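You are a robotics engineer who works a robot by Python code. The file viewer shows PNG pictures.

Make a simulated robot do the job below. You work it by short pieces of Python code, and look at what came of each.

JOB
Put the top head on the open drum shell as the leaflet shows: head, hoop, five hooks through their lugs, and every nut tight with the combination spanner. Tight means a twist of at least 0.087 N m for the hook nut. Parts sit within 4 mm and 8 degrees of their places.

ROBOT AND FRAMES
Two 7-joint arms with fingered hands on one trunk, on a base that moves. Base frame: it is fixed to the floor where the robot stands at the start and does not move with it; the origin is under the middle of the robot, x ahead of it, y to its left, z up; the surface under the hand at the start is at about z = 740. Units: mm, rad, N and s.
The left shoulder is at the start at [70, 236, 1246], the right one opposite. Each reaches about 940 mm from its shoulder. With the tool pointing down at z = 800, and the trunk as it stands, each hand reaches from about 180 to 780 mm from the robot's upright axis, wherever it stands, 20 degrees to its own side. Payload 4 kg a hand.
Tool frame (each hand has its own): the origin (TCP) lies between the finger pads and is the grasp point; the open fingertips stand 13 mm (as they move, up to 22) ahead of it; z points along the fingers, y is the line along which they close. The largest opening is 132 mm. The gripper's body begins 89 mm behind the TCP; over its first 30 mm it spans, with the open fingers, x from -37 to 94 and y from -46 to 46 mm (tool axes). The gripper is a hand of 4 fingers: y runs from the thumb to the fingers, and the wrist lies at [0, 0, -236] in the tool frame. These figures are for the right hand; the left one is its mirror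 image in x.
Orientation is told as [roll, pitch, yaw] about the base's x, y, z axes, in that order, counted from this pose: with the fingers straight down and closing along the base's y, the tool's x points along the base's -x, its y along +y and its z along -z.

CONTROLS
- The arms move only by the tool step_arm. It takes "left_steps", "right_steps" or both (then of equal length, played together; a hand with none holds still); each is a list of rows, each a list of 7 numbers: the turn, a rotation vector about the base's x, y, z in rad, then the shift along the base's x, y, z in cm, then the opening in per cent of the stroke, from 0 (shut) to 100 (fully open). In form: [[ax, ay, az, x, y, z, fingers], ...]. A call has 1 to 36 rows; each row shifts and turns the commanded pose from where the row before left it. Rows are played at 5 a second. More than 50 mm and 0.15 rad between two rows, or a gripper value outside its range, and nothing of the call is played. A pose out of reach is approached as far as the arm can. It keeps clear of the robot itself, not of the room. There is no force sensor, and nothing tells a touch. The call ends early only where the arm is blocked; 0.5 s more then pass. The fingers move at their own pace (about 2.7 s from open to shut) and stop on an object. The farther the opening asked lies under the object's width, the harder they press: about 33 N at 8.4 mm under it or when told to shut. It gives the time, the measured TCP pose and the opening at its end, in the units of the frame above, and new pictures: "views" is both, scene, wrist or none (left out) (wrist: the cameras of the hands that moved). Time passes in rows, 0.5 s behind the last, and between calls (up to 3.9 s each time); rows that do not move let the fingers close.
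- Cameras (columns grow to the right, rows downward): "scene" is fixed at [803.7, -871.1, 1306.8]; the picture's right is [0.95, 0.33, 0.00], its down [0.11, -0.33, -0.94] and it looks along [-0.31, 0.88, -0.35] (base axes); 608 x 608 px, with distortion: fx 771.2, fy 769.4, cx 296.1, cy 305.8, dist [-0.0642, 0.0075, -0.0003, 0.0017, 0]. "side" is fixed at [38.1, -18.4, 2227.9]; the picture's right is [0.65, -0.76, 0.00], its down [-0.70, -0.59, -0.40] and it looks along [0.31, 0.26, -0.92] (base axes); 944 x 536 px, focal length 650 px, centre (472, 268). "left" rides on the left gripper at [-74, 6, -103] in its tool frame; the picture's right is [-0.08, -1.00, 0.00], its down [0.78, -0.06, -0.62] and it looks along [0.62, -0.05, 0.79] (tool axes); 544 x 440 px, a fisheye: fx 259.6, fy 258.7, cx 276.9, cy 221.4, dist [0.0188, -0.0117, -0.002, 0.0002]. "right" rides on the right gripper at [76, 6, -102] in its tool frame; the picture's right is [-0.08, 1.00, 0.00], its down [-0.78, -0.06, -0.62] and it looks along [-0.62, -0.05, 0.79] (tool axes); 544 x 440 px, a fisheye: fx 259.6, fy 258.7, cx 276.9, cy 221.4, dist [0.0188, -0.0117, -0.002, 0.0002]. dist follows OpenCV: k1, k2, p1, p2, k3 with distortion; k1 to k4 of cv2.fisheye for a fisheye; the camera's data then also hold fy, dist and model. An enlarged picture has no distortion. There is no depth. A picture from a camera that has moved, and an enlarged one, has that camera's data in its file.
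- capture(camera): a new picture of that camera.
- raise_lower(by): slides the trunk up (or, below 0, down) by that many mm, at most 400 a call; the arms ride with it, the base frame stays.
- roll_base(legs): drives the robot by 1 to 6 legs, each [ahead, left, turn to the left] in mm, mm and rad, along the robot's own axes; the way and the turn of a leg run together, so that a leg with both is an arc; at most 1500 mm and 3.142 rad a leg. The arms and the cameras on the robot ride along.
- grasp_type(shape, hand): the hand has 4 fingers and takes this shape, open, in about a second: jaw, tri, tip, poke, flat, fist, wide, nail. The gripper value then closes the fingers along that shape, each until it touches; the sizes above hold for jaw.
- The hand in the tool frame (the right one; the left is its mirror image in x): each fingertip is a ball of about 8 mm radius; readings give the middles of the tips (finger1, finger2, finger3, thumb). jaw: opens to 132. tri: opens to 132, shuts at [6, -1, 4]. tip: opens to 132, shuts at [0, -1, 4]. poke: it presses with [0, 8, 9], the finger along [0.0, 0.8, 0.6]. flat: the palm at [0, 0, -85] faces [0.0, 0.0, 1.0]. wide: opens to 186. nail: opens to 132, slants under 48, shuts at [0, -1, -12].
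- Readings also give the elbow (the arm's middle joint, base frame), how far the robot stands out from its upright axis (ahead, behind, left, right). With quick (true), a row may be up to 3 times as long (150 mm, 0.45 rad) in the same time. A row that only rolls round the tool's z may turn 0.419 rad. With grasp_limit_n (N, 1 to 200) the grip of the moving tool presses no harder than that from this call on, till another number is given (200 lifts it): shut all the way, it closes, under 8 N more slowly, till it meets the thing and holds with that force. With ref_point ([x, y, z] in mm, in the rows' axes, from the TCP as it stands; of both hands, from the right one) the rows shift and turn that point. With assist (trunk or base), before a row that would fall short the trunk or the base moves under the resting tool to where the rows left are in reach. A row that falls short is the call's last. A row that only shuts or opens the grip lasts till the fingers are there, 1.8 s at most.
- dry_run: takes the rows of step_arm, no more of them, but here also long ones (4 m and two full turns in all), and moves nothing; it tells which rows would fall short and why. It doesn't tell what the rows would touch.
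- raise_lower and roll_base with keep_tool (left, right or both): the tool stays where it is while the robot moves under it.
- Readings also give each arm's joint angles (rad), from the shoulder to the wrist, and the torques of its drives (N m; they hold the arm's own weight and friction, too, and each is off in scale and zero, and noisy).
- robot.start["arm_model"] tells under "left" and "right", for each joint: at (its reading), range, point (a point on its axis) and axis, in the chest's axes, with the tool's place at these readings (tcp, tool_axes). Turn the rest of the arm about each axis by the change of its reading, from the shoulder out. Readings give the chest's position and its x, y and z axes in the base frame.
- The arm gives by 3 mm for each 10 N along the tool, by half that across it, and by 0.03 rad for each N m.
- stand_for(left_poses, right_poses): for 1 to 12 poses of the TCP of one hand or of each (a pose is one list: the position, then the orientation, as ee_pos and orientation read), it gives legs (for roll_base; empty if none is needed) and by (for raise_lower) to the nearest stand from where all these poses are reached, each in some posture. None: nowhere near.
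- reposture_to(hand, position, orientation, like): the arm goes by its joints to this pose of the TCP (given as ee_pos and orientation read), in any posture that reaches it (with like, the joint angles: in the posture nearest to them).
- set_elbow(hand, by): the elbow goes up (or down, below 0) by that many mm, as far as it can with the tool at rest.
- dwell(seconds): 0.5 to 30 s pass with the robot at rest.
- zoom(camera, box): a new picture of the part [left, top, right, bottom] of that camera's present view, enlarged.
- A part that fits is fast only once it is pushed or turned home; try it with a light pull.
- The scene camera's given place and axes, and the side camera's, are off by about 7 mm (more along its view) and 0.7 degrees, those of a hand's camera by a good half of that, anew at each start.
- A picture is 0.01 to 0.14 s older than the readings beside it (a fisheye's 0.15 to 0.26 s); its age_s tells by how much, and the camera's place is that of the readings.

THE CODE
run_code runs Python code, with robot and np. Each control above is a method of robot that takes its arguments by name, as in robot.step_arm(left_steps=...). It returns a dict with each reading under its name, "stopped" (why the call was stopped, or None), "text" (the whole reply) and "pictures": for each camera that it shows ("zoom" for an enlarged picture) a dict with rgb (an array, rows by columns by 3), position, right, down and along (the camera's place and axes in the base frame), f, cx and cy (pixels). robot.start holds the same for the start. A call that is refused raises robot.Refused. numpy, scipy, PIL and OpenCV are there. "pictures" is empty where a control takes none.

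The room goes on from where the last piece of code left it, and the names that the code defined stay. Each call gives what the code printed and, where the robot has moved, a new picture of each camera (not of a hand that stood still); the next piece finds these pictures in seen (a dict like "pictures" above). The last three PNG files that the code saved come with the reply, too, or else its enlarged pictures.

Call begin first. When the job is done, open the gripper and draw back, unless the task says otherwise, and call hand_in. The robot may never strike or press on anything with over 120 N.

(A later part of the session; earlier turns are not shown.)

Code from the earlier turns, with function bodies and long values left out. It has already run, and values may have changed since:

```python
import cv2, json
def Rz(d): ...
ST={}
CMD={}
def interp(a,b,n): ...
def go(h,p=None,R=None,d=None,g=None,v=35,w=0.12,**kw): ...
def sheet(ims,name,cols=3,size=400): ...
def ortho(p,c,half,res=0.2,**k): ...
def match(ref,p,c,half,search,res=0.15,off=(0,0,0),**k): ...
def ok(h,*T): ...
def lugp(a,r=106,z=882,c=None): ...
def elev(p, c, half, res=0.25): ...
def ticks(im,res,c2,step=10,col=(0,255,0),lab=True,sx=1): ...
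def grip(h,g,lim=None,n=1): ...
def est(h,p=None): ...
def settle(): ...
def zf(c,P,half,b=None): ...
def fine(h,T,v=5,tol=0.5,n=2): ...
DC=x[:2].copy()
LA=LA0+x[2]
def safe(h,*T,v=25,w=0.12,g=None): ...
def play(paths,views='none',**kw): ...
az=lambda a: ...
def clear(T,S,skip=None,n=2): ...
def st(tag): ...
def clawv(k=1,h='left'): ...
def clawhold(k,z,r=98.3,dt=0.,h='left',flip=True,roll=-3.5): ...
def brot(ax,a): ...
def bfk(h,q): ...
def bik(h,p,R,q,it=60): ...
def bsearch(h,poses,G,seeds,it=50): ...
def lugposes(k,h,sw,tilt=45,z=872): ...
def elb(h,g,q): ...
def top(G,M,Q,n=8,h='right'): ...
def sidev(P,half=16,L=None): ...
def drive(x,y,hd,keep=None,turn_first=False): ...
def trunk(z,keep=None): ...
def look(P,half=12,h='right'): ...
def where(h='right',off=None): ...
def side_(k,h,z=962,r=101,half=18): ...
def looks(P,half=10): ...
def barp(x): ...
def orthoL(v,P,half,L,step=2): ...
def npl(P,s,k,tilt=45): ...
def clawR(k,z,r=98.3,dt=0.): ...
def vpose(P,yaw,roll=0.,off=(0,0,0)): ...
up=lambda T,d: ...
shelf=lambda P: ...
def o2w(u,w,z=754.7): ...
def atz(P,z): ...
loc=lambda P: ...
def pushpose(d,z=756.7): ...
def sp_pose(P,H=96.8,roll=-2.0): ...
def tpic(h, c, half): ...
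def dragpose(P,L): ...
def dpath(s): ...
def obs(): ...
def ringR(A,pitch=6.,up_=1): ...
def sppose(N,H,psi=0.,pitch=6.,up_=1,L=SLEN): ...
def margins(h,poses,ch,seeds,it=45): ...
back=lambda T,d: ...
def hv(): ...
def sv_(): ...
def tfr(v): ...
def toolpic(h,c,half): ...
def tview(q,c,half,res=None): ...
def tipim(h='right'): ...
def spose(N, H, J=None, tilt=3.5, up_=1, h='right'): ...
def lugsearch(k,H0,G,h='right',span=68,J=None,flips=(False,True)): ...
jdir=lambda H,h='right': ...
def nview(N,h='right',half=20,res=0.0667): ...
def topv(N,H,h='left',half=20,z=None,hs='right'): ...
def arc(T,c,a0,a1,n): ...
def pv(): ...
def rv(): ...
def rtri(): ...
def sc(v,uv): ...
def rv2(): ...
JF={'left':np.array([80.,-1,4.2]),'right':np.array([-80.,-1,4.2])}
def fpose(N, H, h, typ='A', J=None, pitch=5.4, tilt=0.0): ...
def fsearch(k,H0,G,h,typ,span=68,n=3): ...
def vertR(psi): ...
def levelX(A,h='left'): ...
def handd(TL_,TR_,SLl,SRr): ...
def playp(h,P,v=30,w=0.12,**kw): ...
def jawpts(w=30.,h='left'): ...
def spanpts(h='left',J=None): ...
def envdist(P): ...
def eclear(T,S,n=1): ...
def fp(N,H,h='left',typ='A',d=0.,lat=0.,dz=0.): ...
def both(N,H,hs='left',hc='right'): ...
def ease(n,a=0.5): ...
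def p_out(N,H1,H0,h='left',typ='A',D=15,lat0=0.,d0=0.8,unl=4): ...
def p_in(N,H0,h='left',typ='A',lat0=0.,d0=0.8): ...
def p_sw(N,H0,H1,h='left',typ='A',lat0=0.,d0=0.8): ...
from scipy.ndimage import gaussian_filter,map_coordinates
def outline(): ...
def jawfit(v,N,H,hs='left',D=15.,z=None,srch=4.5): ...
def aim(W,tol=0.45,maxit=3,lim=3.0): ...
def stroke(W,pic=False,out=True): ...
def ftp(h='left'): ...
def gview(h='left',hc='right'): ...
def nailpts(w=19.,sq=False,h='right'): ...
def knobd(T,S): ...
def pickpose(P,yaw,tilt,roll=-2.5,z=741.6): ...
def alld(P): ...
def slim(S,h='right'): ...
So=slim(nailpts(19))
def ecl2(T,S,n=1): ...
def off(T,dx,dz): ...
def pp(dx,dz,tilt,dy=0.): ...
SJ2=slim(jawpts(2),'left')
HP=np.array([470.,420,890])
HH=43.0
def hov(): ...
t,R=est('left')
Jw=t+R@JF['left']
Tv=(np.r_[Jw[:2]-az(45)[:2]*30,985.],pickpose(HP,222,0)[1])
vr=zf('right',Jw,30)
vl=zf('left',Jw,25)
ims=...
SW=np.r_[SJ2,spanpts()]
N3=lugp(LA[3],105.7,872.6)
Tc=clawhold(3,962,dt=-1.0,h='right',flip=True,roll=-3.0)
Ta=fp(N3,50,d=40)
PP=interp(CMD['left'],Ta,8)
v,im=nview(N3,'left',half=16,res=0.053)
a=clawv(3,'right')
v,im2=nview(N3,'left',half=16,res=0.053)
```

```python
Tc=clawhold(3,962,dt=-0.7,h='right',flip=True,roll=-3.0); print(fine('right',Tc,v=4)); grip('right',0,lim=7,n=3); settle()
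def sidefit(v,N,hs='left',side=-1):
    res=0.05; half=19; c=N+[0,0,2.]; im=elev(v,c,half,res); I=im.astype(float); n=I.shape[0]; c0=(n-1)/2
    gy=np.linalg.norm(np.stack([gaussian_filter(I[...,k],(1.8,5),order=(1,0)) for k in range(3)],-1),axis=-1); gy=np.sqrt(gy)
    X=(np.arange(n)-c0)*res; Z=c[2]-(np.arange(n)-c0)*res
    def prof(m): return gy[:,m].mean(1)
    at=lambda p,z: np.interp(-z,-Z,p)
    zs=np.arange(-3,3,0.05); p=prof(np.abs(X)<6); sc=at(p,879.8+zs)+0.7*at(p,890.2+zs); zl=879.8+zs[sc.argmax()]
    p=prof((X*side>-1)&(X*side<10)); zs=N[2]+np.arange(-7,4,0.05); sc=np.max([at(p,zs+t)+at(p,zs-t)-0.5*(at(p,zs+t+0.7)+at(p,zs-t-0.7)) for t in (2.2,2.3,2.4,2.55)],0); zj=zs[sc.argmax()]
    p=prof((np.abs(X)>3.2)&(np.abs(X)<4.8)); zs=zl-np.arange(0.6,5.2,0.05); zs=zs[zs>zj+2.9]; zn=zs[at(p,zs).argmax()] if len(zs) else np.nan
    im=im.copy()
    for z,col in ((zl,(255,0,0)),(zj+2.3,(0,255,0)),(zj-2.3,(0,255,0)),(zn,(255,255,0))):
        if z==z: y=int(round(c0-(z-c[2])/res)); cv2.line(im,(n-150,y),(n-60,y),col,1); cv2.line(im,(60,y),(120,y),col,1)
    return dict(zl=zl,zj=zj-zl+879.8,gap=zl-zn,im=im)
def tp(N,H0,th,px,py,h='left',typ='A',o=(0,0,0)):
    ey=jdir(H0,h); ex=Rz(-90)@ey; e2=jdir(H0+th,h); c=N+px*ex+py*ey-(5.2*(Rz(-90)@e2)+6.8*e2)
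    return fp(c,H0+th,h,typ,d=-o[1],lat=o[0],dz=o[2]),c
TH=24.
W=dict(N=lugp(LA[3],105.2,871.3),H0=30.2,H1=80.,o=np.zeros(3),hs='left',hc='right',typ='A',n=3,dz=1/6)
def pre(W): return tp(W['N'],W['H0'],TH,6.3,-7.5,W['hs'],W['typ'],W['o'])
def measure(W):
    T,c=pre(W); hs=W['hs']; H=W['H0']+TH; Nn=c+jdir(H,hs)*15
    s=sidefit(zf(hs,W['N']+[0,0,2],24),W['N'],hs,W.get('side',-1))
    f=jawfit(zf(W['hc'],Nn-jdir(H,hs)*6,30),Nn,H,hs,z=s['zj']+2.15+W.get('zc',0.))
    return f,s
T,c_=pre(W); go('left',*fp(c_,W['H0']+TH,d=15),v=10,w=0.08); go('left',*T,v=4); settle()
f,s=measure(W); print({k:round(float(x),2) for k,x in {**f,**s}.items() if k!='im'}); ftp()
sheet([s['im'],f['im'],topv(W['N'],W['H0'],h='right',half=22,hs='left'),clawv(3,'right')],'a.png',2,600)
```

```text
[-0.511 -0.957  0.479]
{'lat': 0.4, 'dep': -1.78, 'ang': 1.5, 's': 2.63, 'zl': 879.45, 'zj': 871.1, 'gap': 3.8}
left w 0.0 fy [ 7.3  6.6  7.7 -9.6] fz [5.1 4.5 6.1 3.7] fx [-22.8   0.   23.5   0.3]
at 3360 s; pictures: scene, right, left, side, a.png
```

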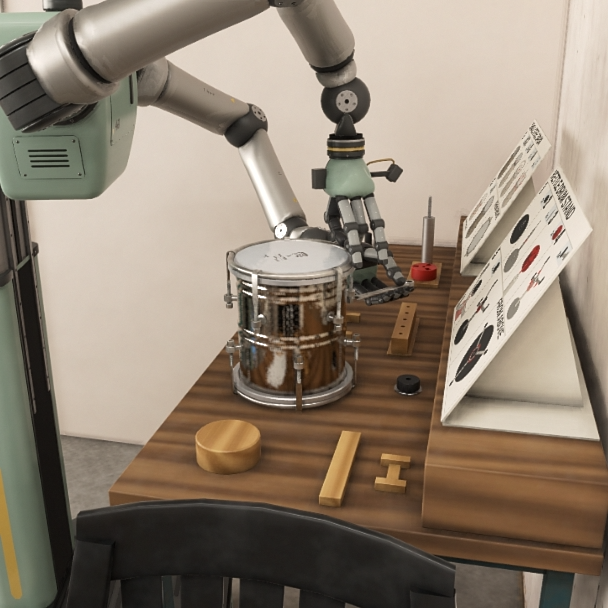

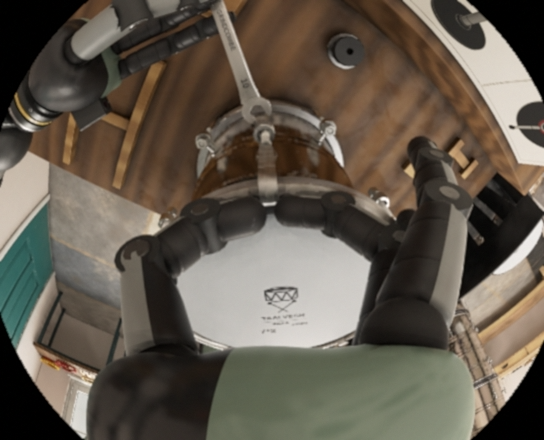

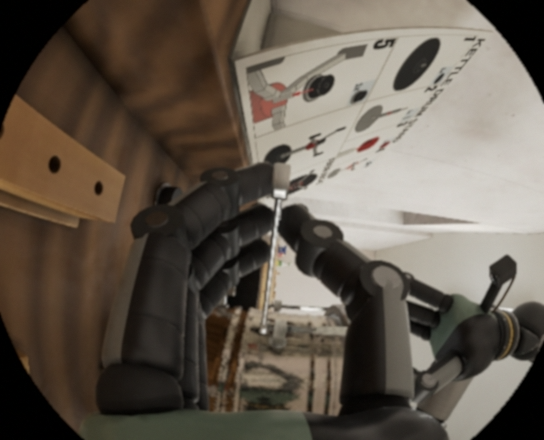

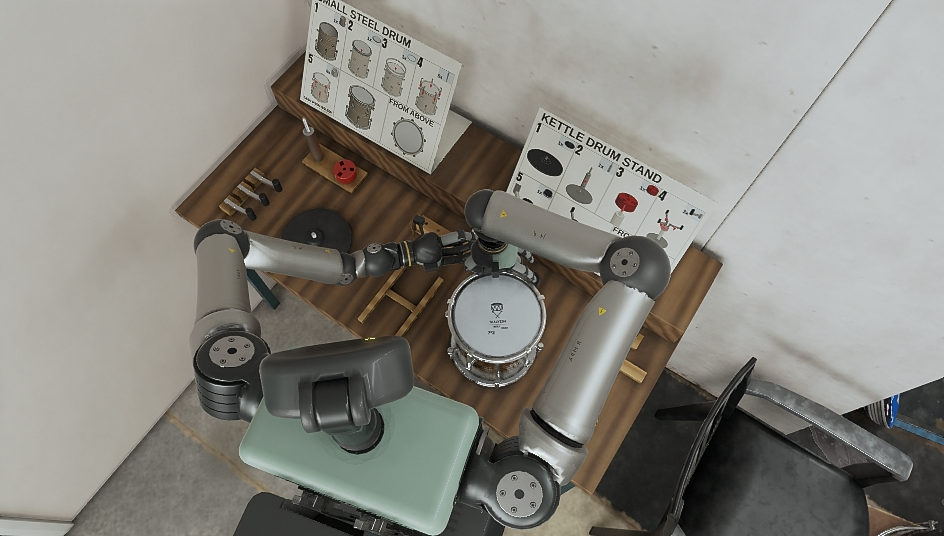

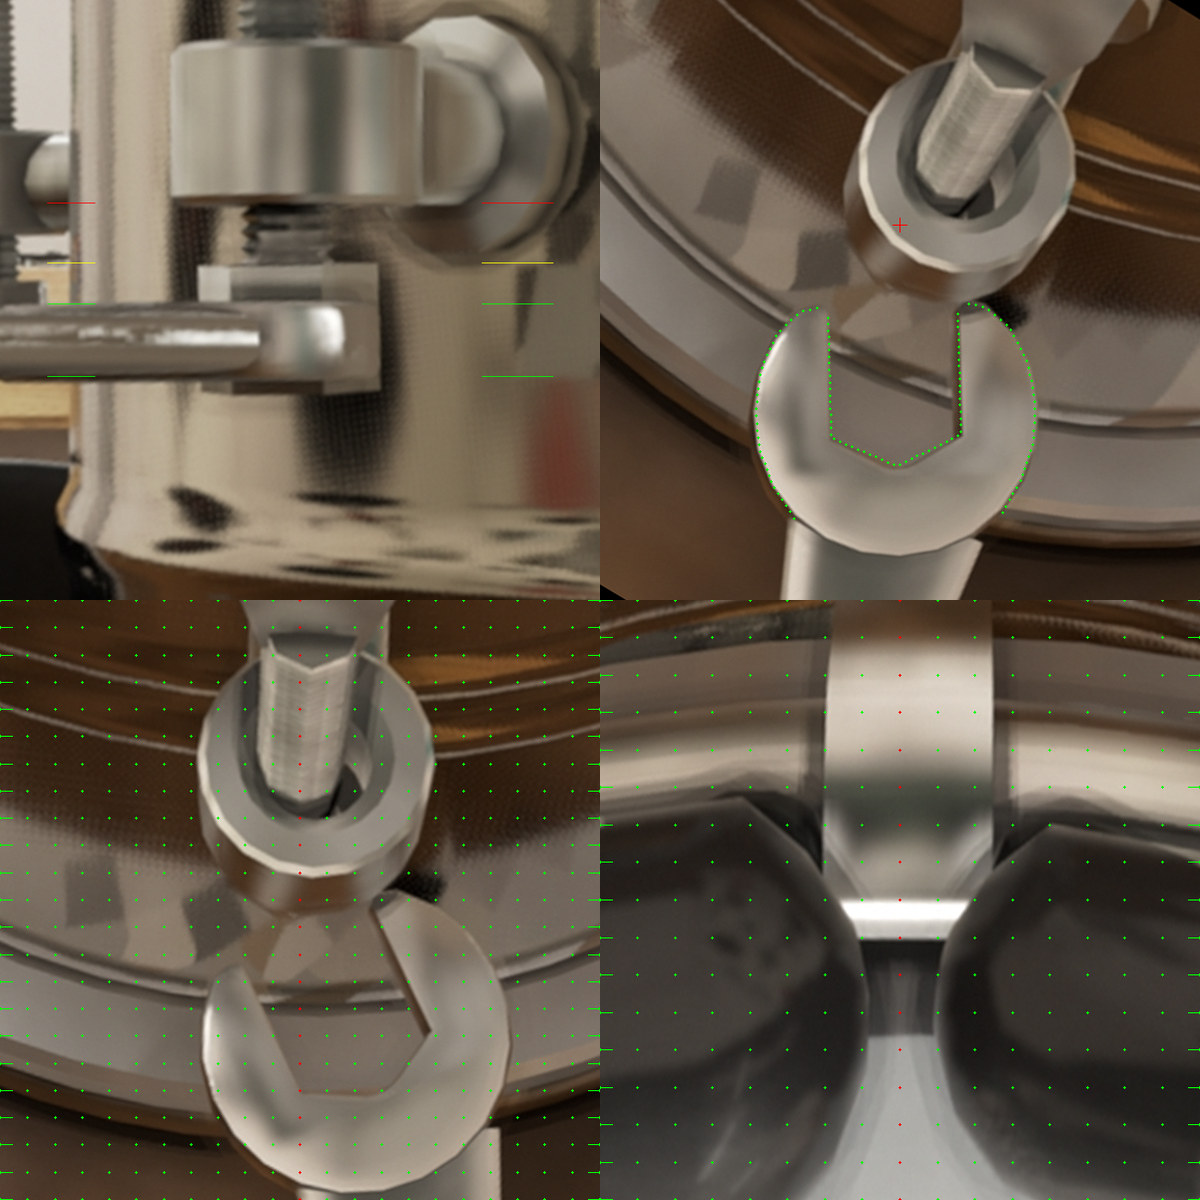

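```python
go('left',*fp(c_,W['H0']+TH,d=3),v=3)
grip('right',14,n=2); Tc=clawhold(3,962,r=100.6,dt=-0.5,h='right',flip=True,roll=-3.0); go('right',*up(Tc,3),v=2); print(fine('right',Tc,v=2)); grip('right',0,lim=7,n=3); settle(); ftp('right')
ey=jdir(W['H0'],'left'); ex=Rz(-90)@ey; W['N']=W['N']-0.8*ex+0.4*ey; W['o']=np.array([-0.4,-1.6,0.])
go('left',*pre(W)[0],v=3); settle()
f,s=measure(W); print({k:round(float(x),2) for k,x in {**f,**s}.items() if k!='im'}); ftp()
sheet([s['im'],f['im'],topv(W['N'],W['H0'],h='right',half=22,hs='left'),clawv(3,'right')],'a.png',2,600)
```

```text
[-0.535  0.244 -0.332]
right w 2.6 fy [ 77.9   7.1  84.4 -12.6] fz [  3.4 -11.    1.2 -12.6] fx [ 23.3   0.1 -22.7   0.7]
{'lat': 0.18, 'dep': 0.7, 'ang': 1.5, 's': 2.7, 'zl': 879.35, 'zj': 869.7, 'gap': 4.05}
left w 0.0 fy [ 7.9  8.   7.7 -9.5] fz [5.  4.9 6.1 3.8] fx [-23.6   0.5  23.5   0.1]
at 3370 s; pictures: scene, side, a.png
```

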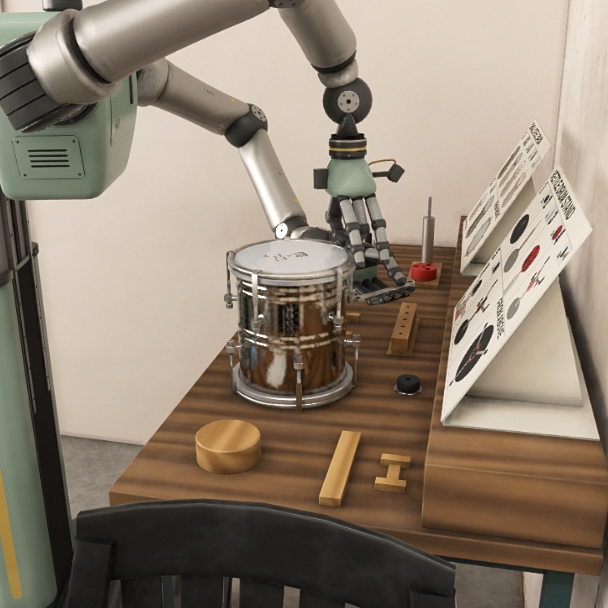

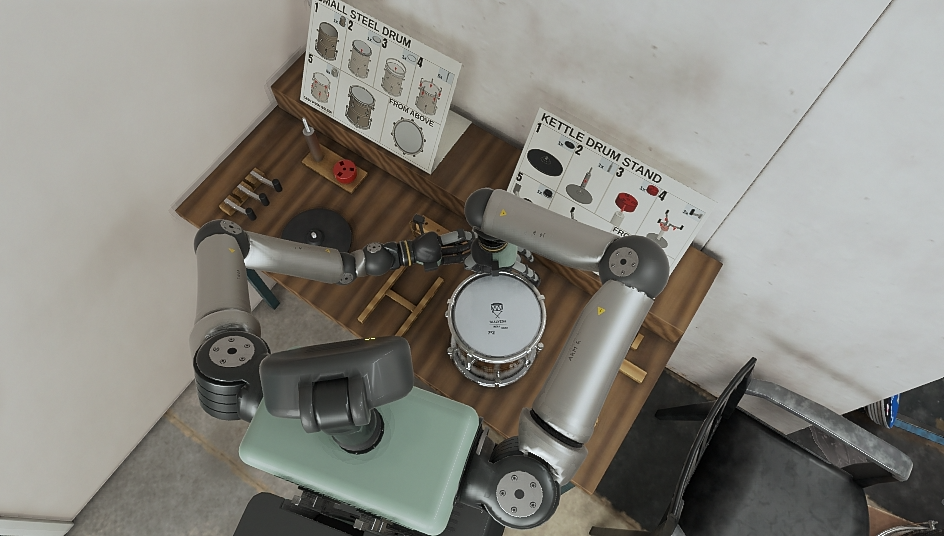

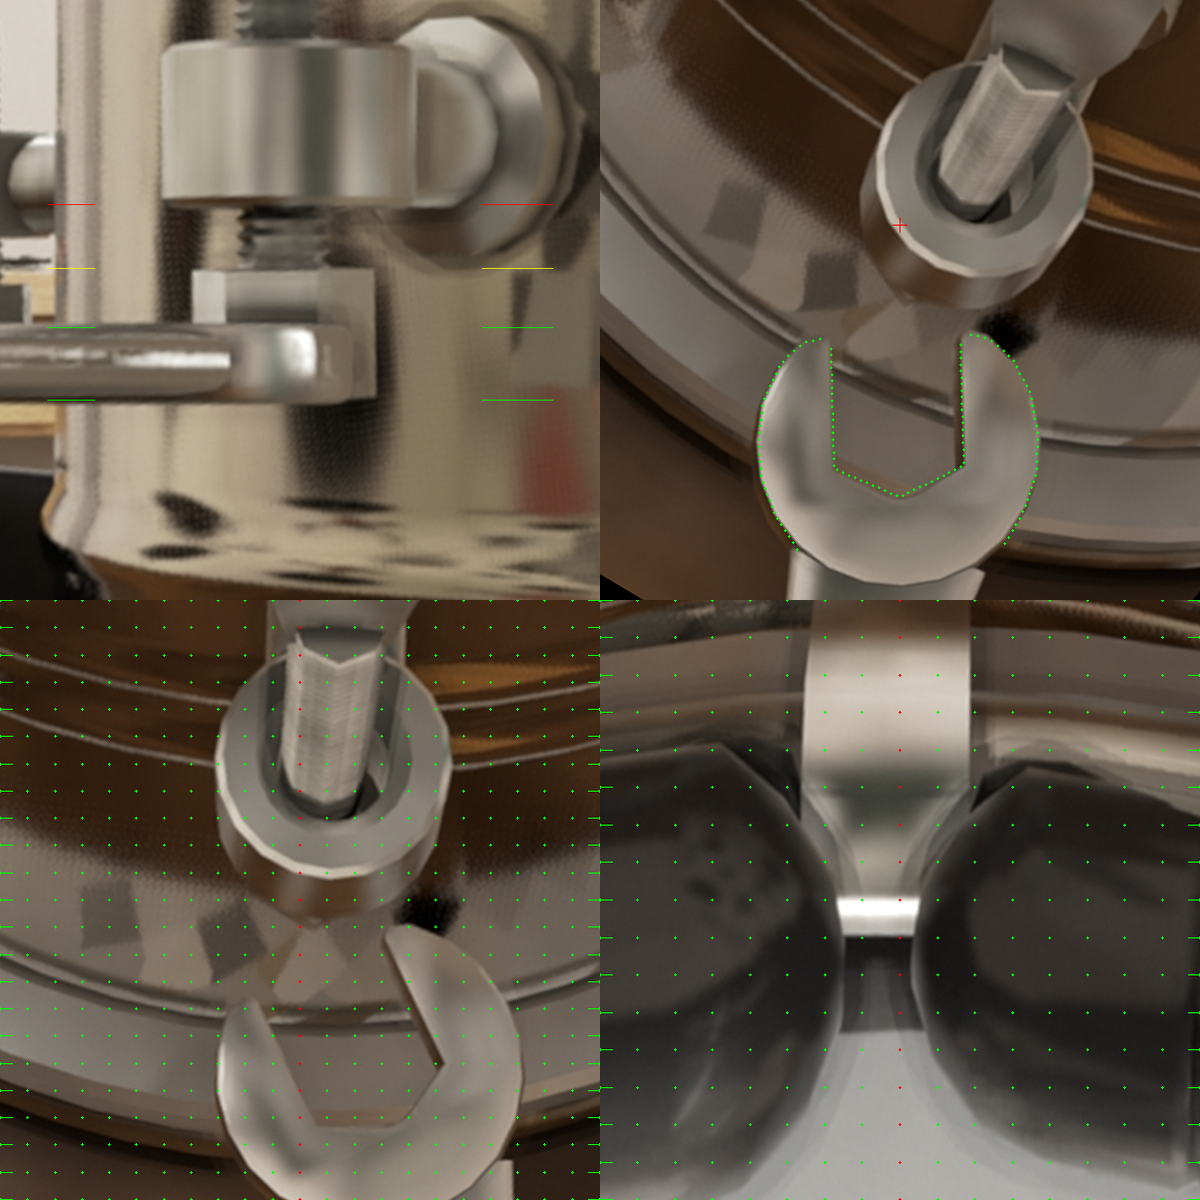

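```python
W['N']=W['N']+1.0*ex-0.3*ey; W['o']+=np.array([-0.18,0.6,0.8])
def wtp(W,th,px,py): return tp(W['N'],W['H0'],th,px,py,W['hs'],W['typ'],W['o'])[0]
def pics(W): return [nview(W['N']+[0,0,2],W['hs'],half=16,res=0.08)[1],topv(W['N'],W['H0'],h=W['hc'],half=20,hs=W['hs'])]
ims=[]
play({'left':[wtp(W,TH,6.3,y) for y in (-7.5,-5,-3,-1.2)]}); ims+=pics(W)
play({'left':[wtp(W,TH,x,-1.2) for x in (5.3,4.4)]}); ims+=pics(W)
play({'left':[wtp(W,th,x,-1.2) for th,x in ((20,4.3),(14,4.2),(8,4.1),(3,4.0),(0,4.0))]}); ims+=pics(W); ftp()
sheet(ims,'a.png',2,500)
```

```text
left w 0.0 fy [ 7.9  8.   7.7 -9.5] fz [5.  4.9 6.1 3.8] fx [-23.6   0.5  23.5   0.1]
at 3375 s; pictures: scene, left, side, a.png
```

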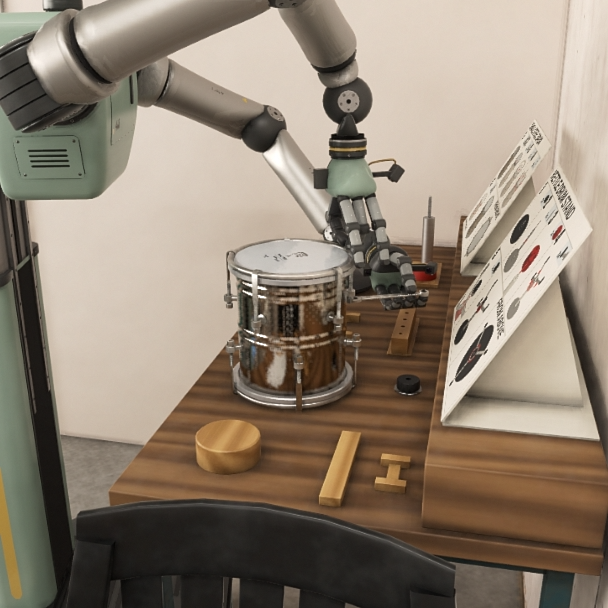

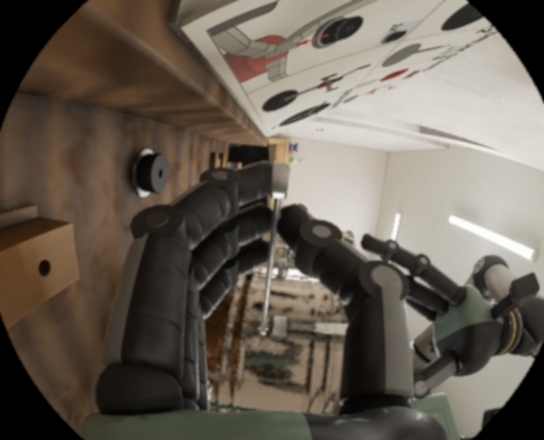

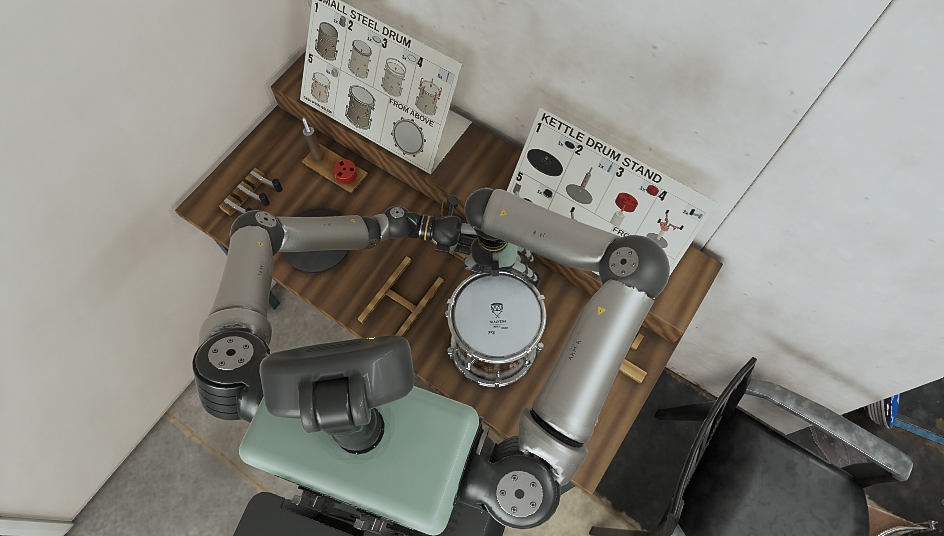

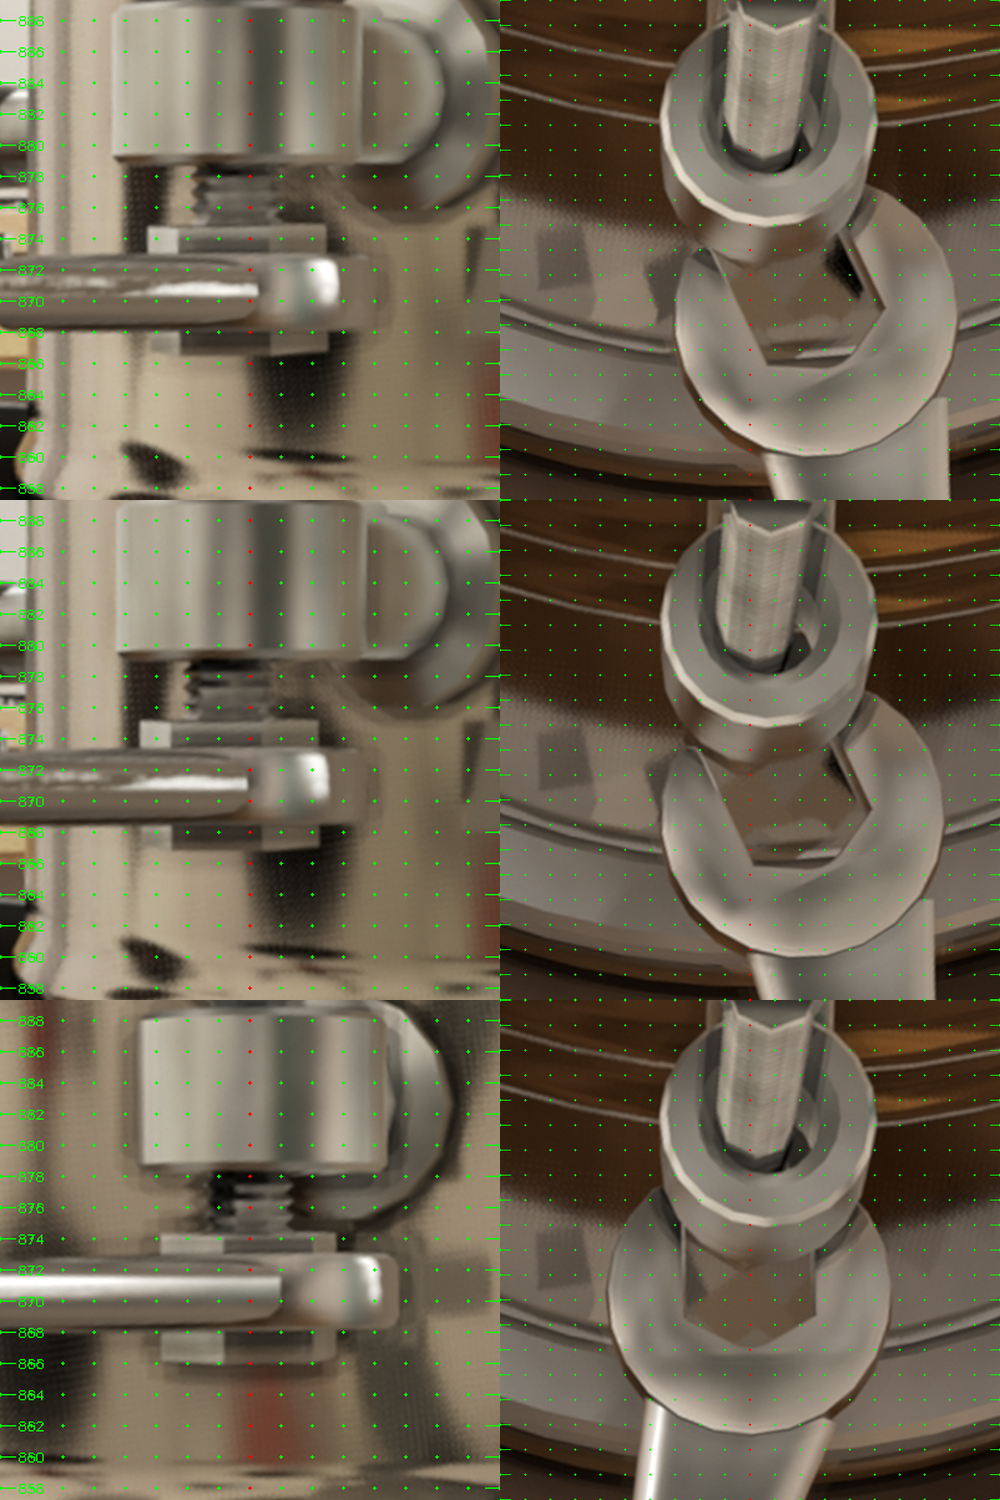

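```python
def rows_entry(W):
    return [wtp(W,TH,6.3,y) for y in (-7.5,-4.5,-2.2,-1.2)]+[wtp(W,TH,x,-1.2) for x in (5.3,4.5)]+[wtp(W,th,x,-1.2) for th,x in ((19,4.4),(12,4.3),(5,4.2),(0,4.2),(0,4.2))]
def rows_home(W): return [wtp(W,0,x,y) for x,y in ((4.4,1),(4.7,3.5),(5.0,5.6))]
def wfp(W,H,d,lat=0.):
    o=W['o']; return fp(W['N'],H,W['hs'],W['typ'],d=d-o[1],lat=lat+o[0],dz=o[2])
def rows_swing(W,Ha,Hb,step=6.5):
    n=max(2,int(np.ceil(abs(Hb-Ha)/step))); return [wfp(W,Ha+(Hb-Ha)*s,1.2) for s in ease(n,0.4)]
def rows_out(W,Hb,unl=3.):
    P=[wfp(W,Hb-unl,d) for d in (1.2,5,10,14,15)]; T,c=pre(W); a=P[-1]; n=max(2,int(np.ceil(abs(Hb-unl-W['H0']-TH)/7.)))
    c0=W['N']-jdir(Hb-unl,W['hs'])*15; r0=c0-W['N']; r1=c-W['N']; a0=np.degrees(np.arctan2(r0[1],r0[0])); da=(np.degrees(np.arctan2(r1[1],r1[0]))-a0+180)%360-180; o=W['o']
    for s in ease(n,0.3):
        cc=W['N']+az(a0+da*s)*(np.linalg.norm(r0)*(1-s)+np.linalg.norm(r1)*s+1.5*np.sin(np.pi*s)); P.append(fp(cc,Hb-unl+(W['H0']+TH-Hb+unl)*s,W['hs'],W['typ'],d=-o[1],lat=o[0],dz=o[2]))
    return P
play({'left':rows_home(W)+rows_swing(W,W['H0'],W['H1'])}); ims=pics(W); ftp()
W['H0']=19.; W['N']=W['N']+[0,0,0.13]
P=rows_out(W,W['H1']); assert ok('left',*P); play({'left':P})
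f,s=measure(W); print({k:round(float(x),2) for k,x in {**f,**s}.items() if k!='im'}); ftp()
ims+=[s['im'],topv(W['N'],W['H0'],h='right',half=20,hs='left')]
sheet(ims,'a.png',2,500)
```

```text
left w 0.0 fy [ 7.9  8.   7.7 -9.5] fz [5.  4.9 6.1 3.8] fx [-23.6   0.5  23.5   0.1]
{'lat': 0.6, 'dep': 0.22, 'ang': 2.0, 's': 2.77, 'zl': 879.15, 'zj': 873.03, 'gap': 3.75}
left w 0.0 fy [ 7.9  8.   7.7 -9.5] fz [5.  4.9 6.1 3.8] fx [-23.6   0.5  23.5   0.1]
at 3381 s; pictures: scene, left, side, a.png
```

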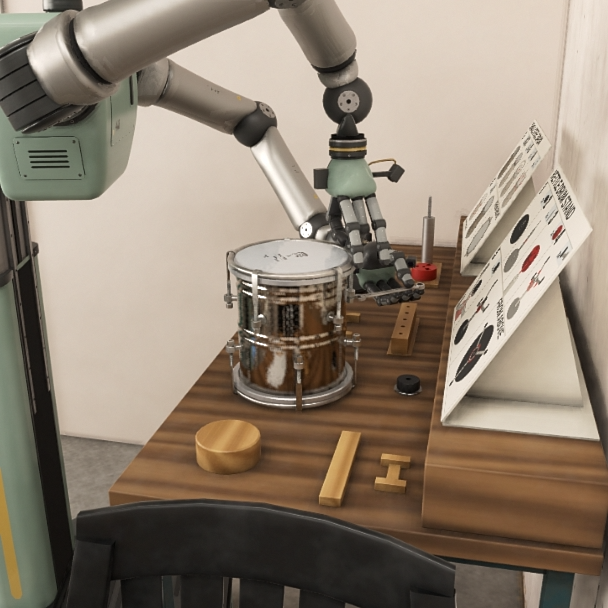

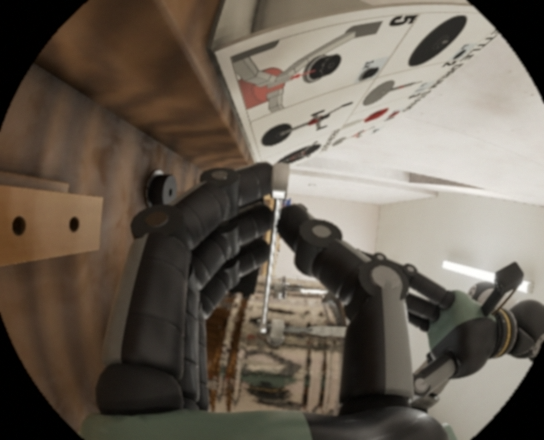

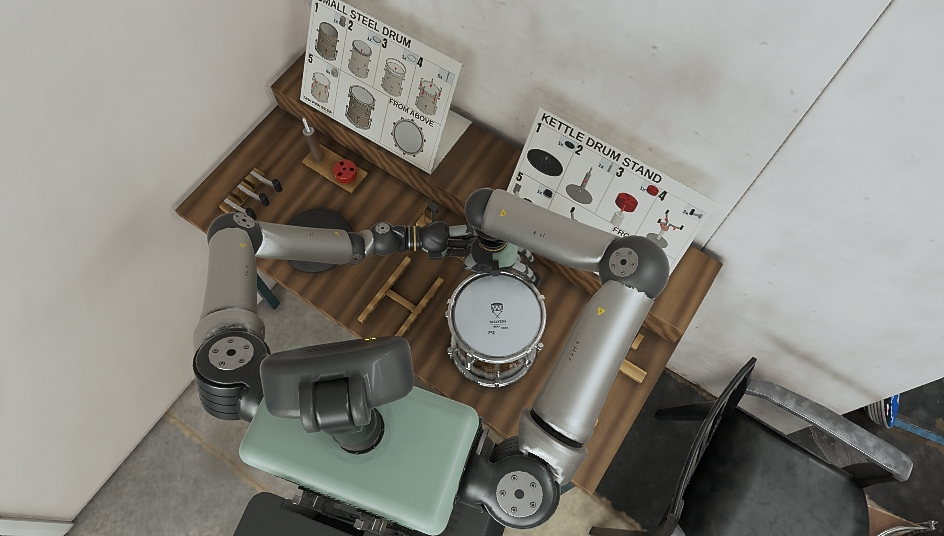

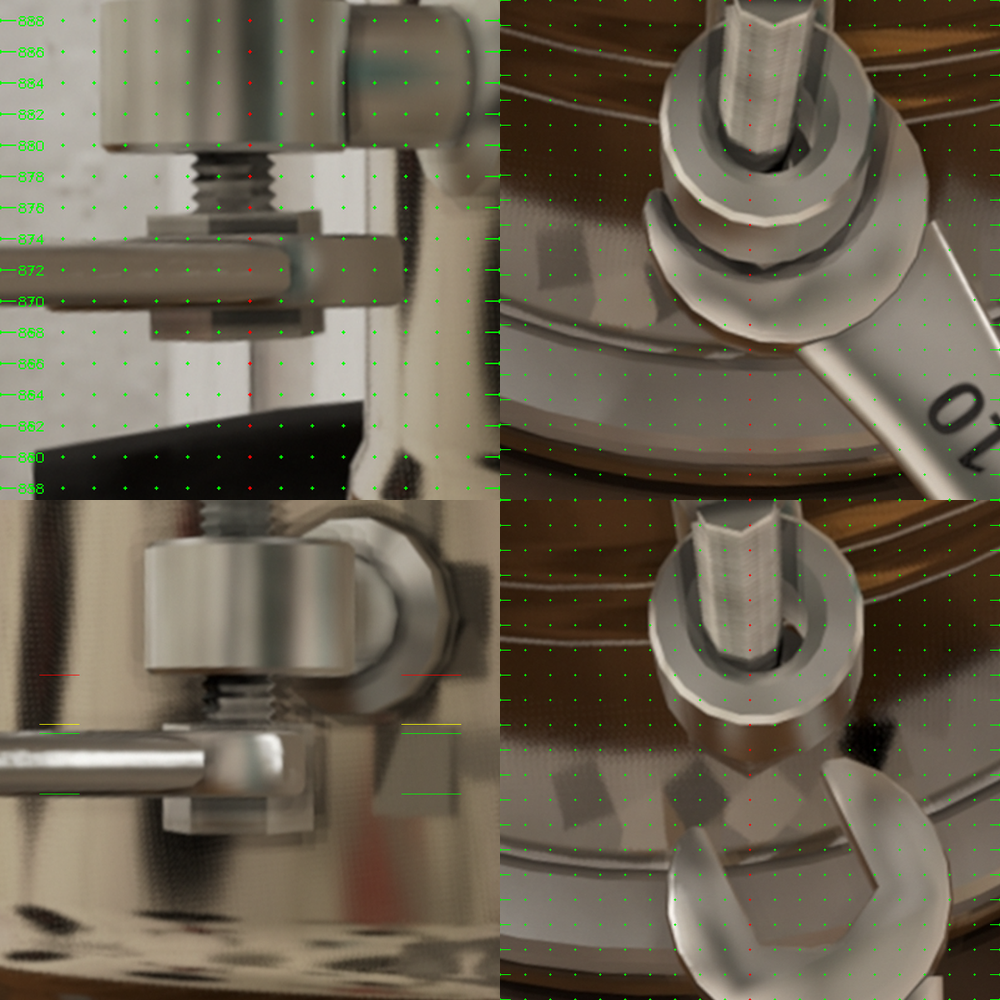

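```python
def refs(W):
    W['ref']=zf(W['hc'],W['N'],30); W['N0']=W['N'].copy(); W['ft0']=np.array(ST[W['hs']+'_fingertips'])
def rodfit(W,v):
    # shift of the rod (upper part) and of the lug against the reference picture, in the radial frame
    N0=W['N0']; er=N0-[*DC,N0[2]]; er/=np.linalg.norm(er); et=Rz(90)@er; kw=dict(ex=et,ey=er)
    c=np.r_[N0[:2],899.]+er*1.5; q,s=match(W['ref'],v,c,(4.2,6.5),3,res=0.1,**kw); d=q-c
    c2=np.r_[N0[:2],889.8]+er*7.0; q2,s2=match(W['ref'],v,c2,(7.5,2.6),3.5,res=0.1,**kw); d2=q2-c2
    return np.array([d@et,d@er]),s,np.array([d2@et,d2@er]),s2,et,er
def measure(W):
    T,c=pre(W); hs=W['hs']; H=W['H0']+TH; Nn=c+jdir(H,hs)*15
    s=sidefit(zf(hs,W['N']+[0,0,2],24),W['N'],hs,W.get('side',-1))
    v=zf(W['hc'],W['N']-jdir(H,hs)*6,32); f=jawfit(v,Nn,H,hs,z=s['zj']+2.15+W.get('zc',0.)); W['v']=v
    return f,s
def halt(W,msg,*ims):
    sheet(list(ims),'c.png',2,600); raise RuntimeError(msg)
def enter(W,check=True):
    hs=W['hs']
    for it in range(3):
        f,s=measure(W); W['f'],W['s']=f,s; zt=879.8-max(W['gap'],0)-4-W.get('low',0.8); dz=zt-s['zj']
        rd,rs,ld,ls,et,er=rodfit(W,W['v']); ft=np.array(ST[hs+'_fingertips'])
        msg='n%d lat %.1f dep %.1f dz %.1f ang %.1f s %.1f | gap %.2f (%.2f) | rod %.1f %.1f lug %.1f %.1f (%.2f %.2f) | fy %s fz %s'%(W['n'],f['lat'],f['dep'],dz,f['ang'],f['s'],s['gap'],W['gap'],*rd,*ld,rs,ls,ft[:,1],ft[:,2])
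        if f['s']<1.5 or abs(f['lat'])>3.2 or abs(f['dep'])>3.2 or abs(dz)>4.5 or abs(f['ang']-W.get('ang0',1.))>4.5 or np.abs(ld).max()>1.0 or np.abs(ft[[1,3],1]-W['ft0'][[1,3],1]).max()>2.2: halt(W,msg,f['im'],s['im'])
        W['o']+=np.array([-f['lat'],f['dep'],dz])*0.85
        if max(abs(f['lat']),abs(f['dep']),abs(dz)*0.6)<1.3: break
        print('  again',msg); play({hs:[pre(W)[0]]})
    W['N']=np.r_[(W['N0']+(et*rd[0]*1.25 if rs>0.6 else 0)+er*ld[1])[:2],W['N'][2]]
    if check:
        play({hs:rows_entry(W)}); H=W['H0']; v=zf(W['hc'],W['N']-jdir(H,hs)*6,32)
        g=jawfit(v,W['N']-jdir(H,hs)*(8-15),H,hs,z=zt+2.15+W.get('zc',0.),srch=3); rd,rs,ld,ls,et,er=rodfit(W,v); W['g']=g
        msg+=' | in: lat %.1f dep %.1f ang %.1f s %.1f lug %.1f'%(g['lat'],g['dep'],g['ang'],g['s'],ld[1])
        if g['s']<1.0 or g['dep']>1.7 or np.abs(ld).max()>1.0: halt(W,msg,g['im'],nview(W['N']+[0,0,2],hs,half=16,res=0.053)[1])
        return msg,[]
    return msg,rows_entry(W)
def stroke(W,pic=False,check=True):
    hs=W['hs']; msg,P=enter(W,check); P+=rows_home(W)+rows_swing(W,W['H0'],W['H1']); im=None
    dg=(W['H1']-W['H0'])/360
    if pic: play({hs:P}); im=nview(W['N']+[0,0,2],hs,half=14,res=0.07)[1]; P=[]
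    else: P+=[P[-1]]
    W['gap']-=dg; W['N']=W['N']+[0,0,dg]; W['n']+=1; W['H0']=W['H1']-W.get('sw',62.)
    play({hs:P+rows_out(W,W['H1'])}); print(msg,round(ST['time_s'])); return im
W['H0']=18.; W['gap']=3.7; W['n']=4; go('left',*pre(W)[0],v=2); refs(W)
ims=[]
for i in range(4): ims+=[stroke(W,pic=True),W['g']['im'],W['s']['im']]
sheet(ims,'a.png',3,400)
```

```text
again n4 lat 1.4 dep -1.1 dz 1.1 ang 1.0 s 2.2 | gap 3.80 (3.70) | rod -0.0 -0.1 lug -0.1 -0.1 (0.98 0.91) | fy [ 7.9  8.   7.7 -9.5] fz [5.  4.9 6.1 3.8]
  again n4 lat 0.9 dep 1.3 dz -2.4 ang 2.5 s 2.9 | gap 1.20 (3.70) | rod -0.0 -0.1 lug -0.1 -0.1 (0.98 0.91) | fy [ 7.9  8.   7.7 -9.5] fz [5.  4.9 6.1 3.8]
n4 lat -0.6 dep -0.6 dz 1.3 ang 1.5 s 2.2 | gap 4.65 (3.70) | rod -0.0 -0.1 lug -0.1 -0.1 (0.98 0.91) | fy [ 7.9  8.   7.7 -9.5] fz [5.  4.9 6.1 3.8] | in: lat -0.0 dep -0.8 ang -0.0 s 1.4 lug -0.0 3394
  again n5 lat 2.0 dep 0.2 dz -1.2 ang 2.5 s 2.7 | gap 3.60 (3.53) | rod -0.1 -0.2 lug -0.2 -0.1 (0.97 0.91) | fy [ 7.8  8.   7.7 -9.5] fz [4.4 4.9 6.1 3.8]
  again n5 lat 1.2 dep 0.7 dz -2.3 ang 4.0 s 2.5 | gap 2.30 (3.53) | rod -0.1 -0.1 lug -0.2 -0.0 (0.98 0.91) | fy [ 7.8  8.   7.7 -9.5] fz [4.4 4.9 6.1 3.8]
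n5 lat -0.3 dep -0.4 dz 1.7 ang 3.0 s 2.7 | gap 3.70 (3.53) | rod -0.1 -0.1 lug -0.2 -0.0 (0.98 0.91) | fy [ 8.1  8.   7.7 -9.5] fz [4.5 4.9 6.1 3.8] | in: lat -0.9 dep 0.7 ang 1.0 s 2.0 lug -0.0 3405
Traceback (most recent call last):
  File "code463", line 43, in <module>
    for i in range(4): ims+=[stroke(W,pic=True),W['g']['im'],W['s']['im']]
                             ~~~~~~^^^^^^^^^^^^
  File "code463", line 35, in stroke
    hs=W['hs']; msg,P=enter(W,check); P+=rows_home(W)+rows_swing(W,W['H0'],W['H1']); im=None
                      ~~~~~^^^^^^^^^
  File "code463", line 22, in enter
    if f['s']<1.5 or abs(f['lat'])>3.2 or abs(f['dep'])>3.2 or abs(dz)>4.5 or abs(f['ang']-W.get('ang0',1.))>4.5 or np.abs(ld).max()>1.0 or np.abs(ft[[1,3],1]-W['ft0'][[1,3],1]).max()>2.2: halt(W,msg,f['im'],s['im'])
                                                                                                                                                                                             ~~~~^^^^^^^^^^^^^^^^^^^^^^^
  File "code463", line 15, in halt
    sheet(list(ims),'c.png',2,600); raise RuntimeError(msg)
                                    ^^^^^^^^^^^^^^^^^^^^^^^
RuntimeError: n6 lat -0.5 dep 4.7 dz 0.9 ang 1.5 s 1.3 | gap 3.65 (3.36) | rod 0.0 -0.3 lug -0.2 -0.1 (0.97 0.90) | fy [ 8.1  6.7  7.7 -8.6] fz [4.5 5.2 6.1 2.5]
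at 3405 s; pictures: scene, side, c.png
```

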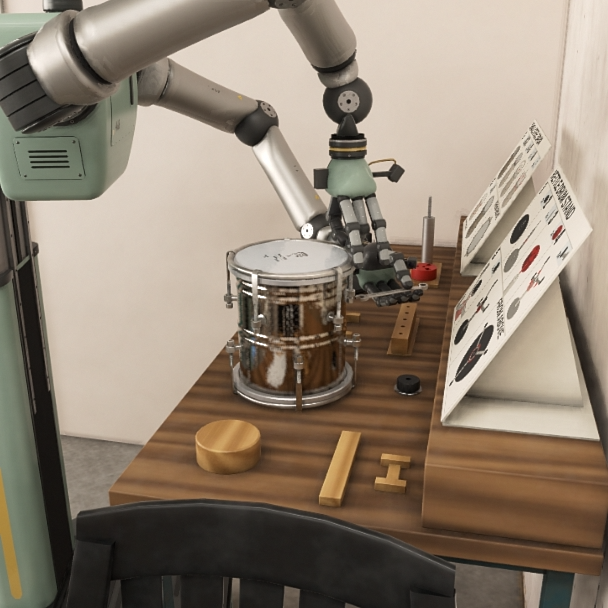

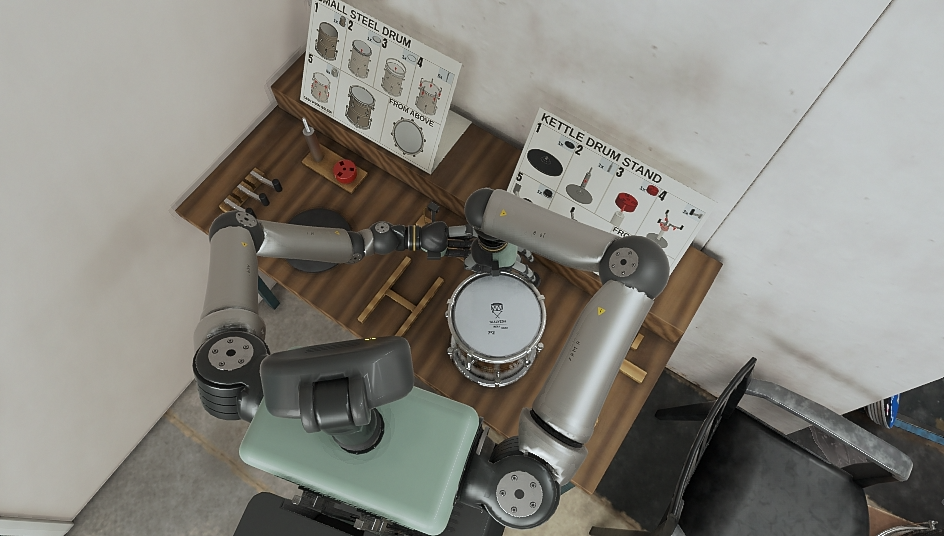

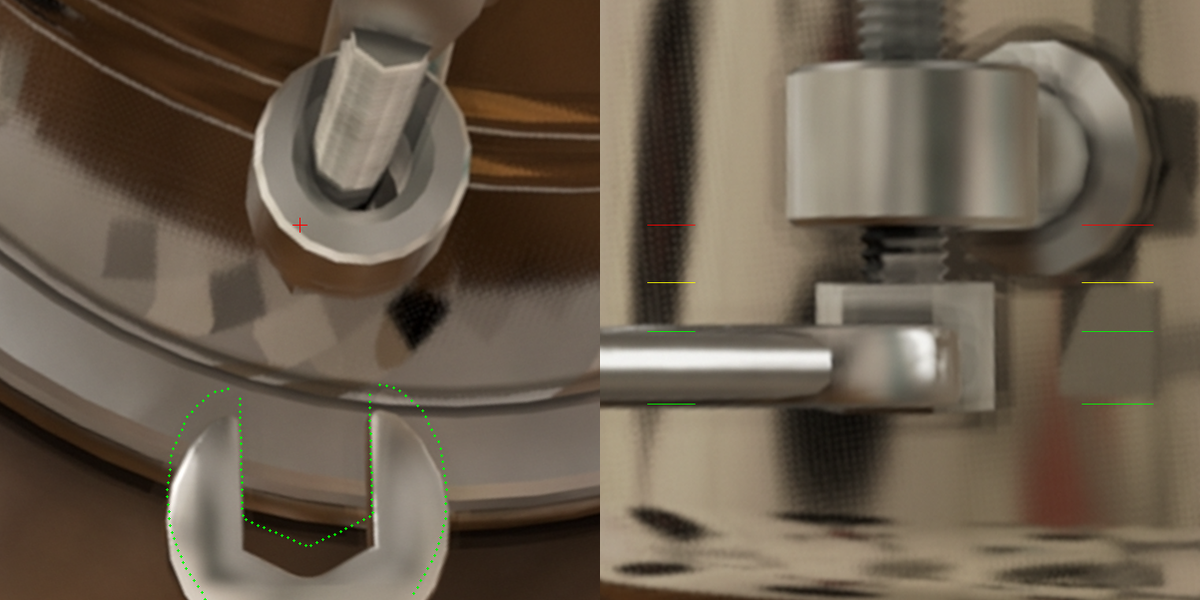

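```python
print(len(ims),W['o'],W['N'],W['N0']); sheet(ims,'a.png',3,500); ftp(); sheet(hov(),'b.png',2,600)
```

```text
6 [-4.558 -0.83  -0.798] [491.073 299.364 871.774] [490.996 299.485 871.43 ]
left w 0.0 fy [ 8.1  6.7  7.7 -8.6] fz [4.5 5.2 6.1 2.5] fx [-22.8  -0.1  23.5  -0.6]
at 3405 s; pictures: a.png, b.png
```

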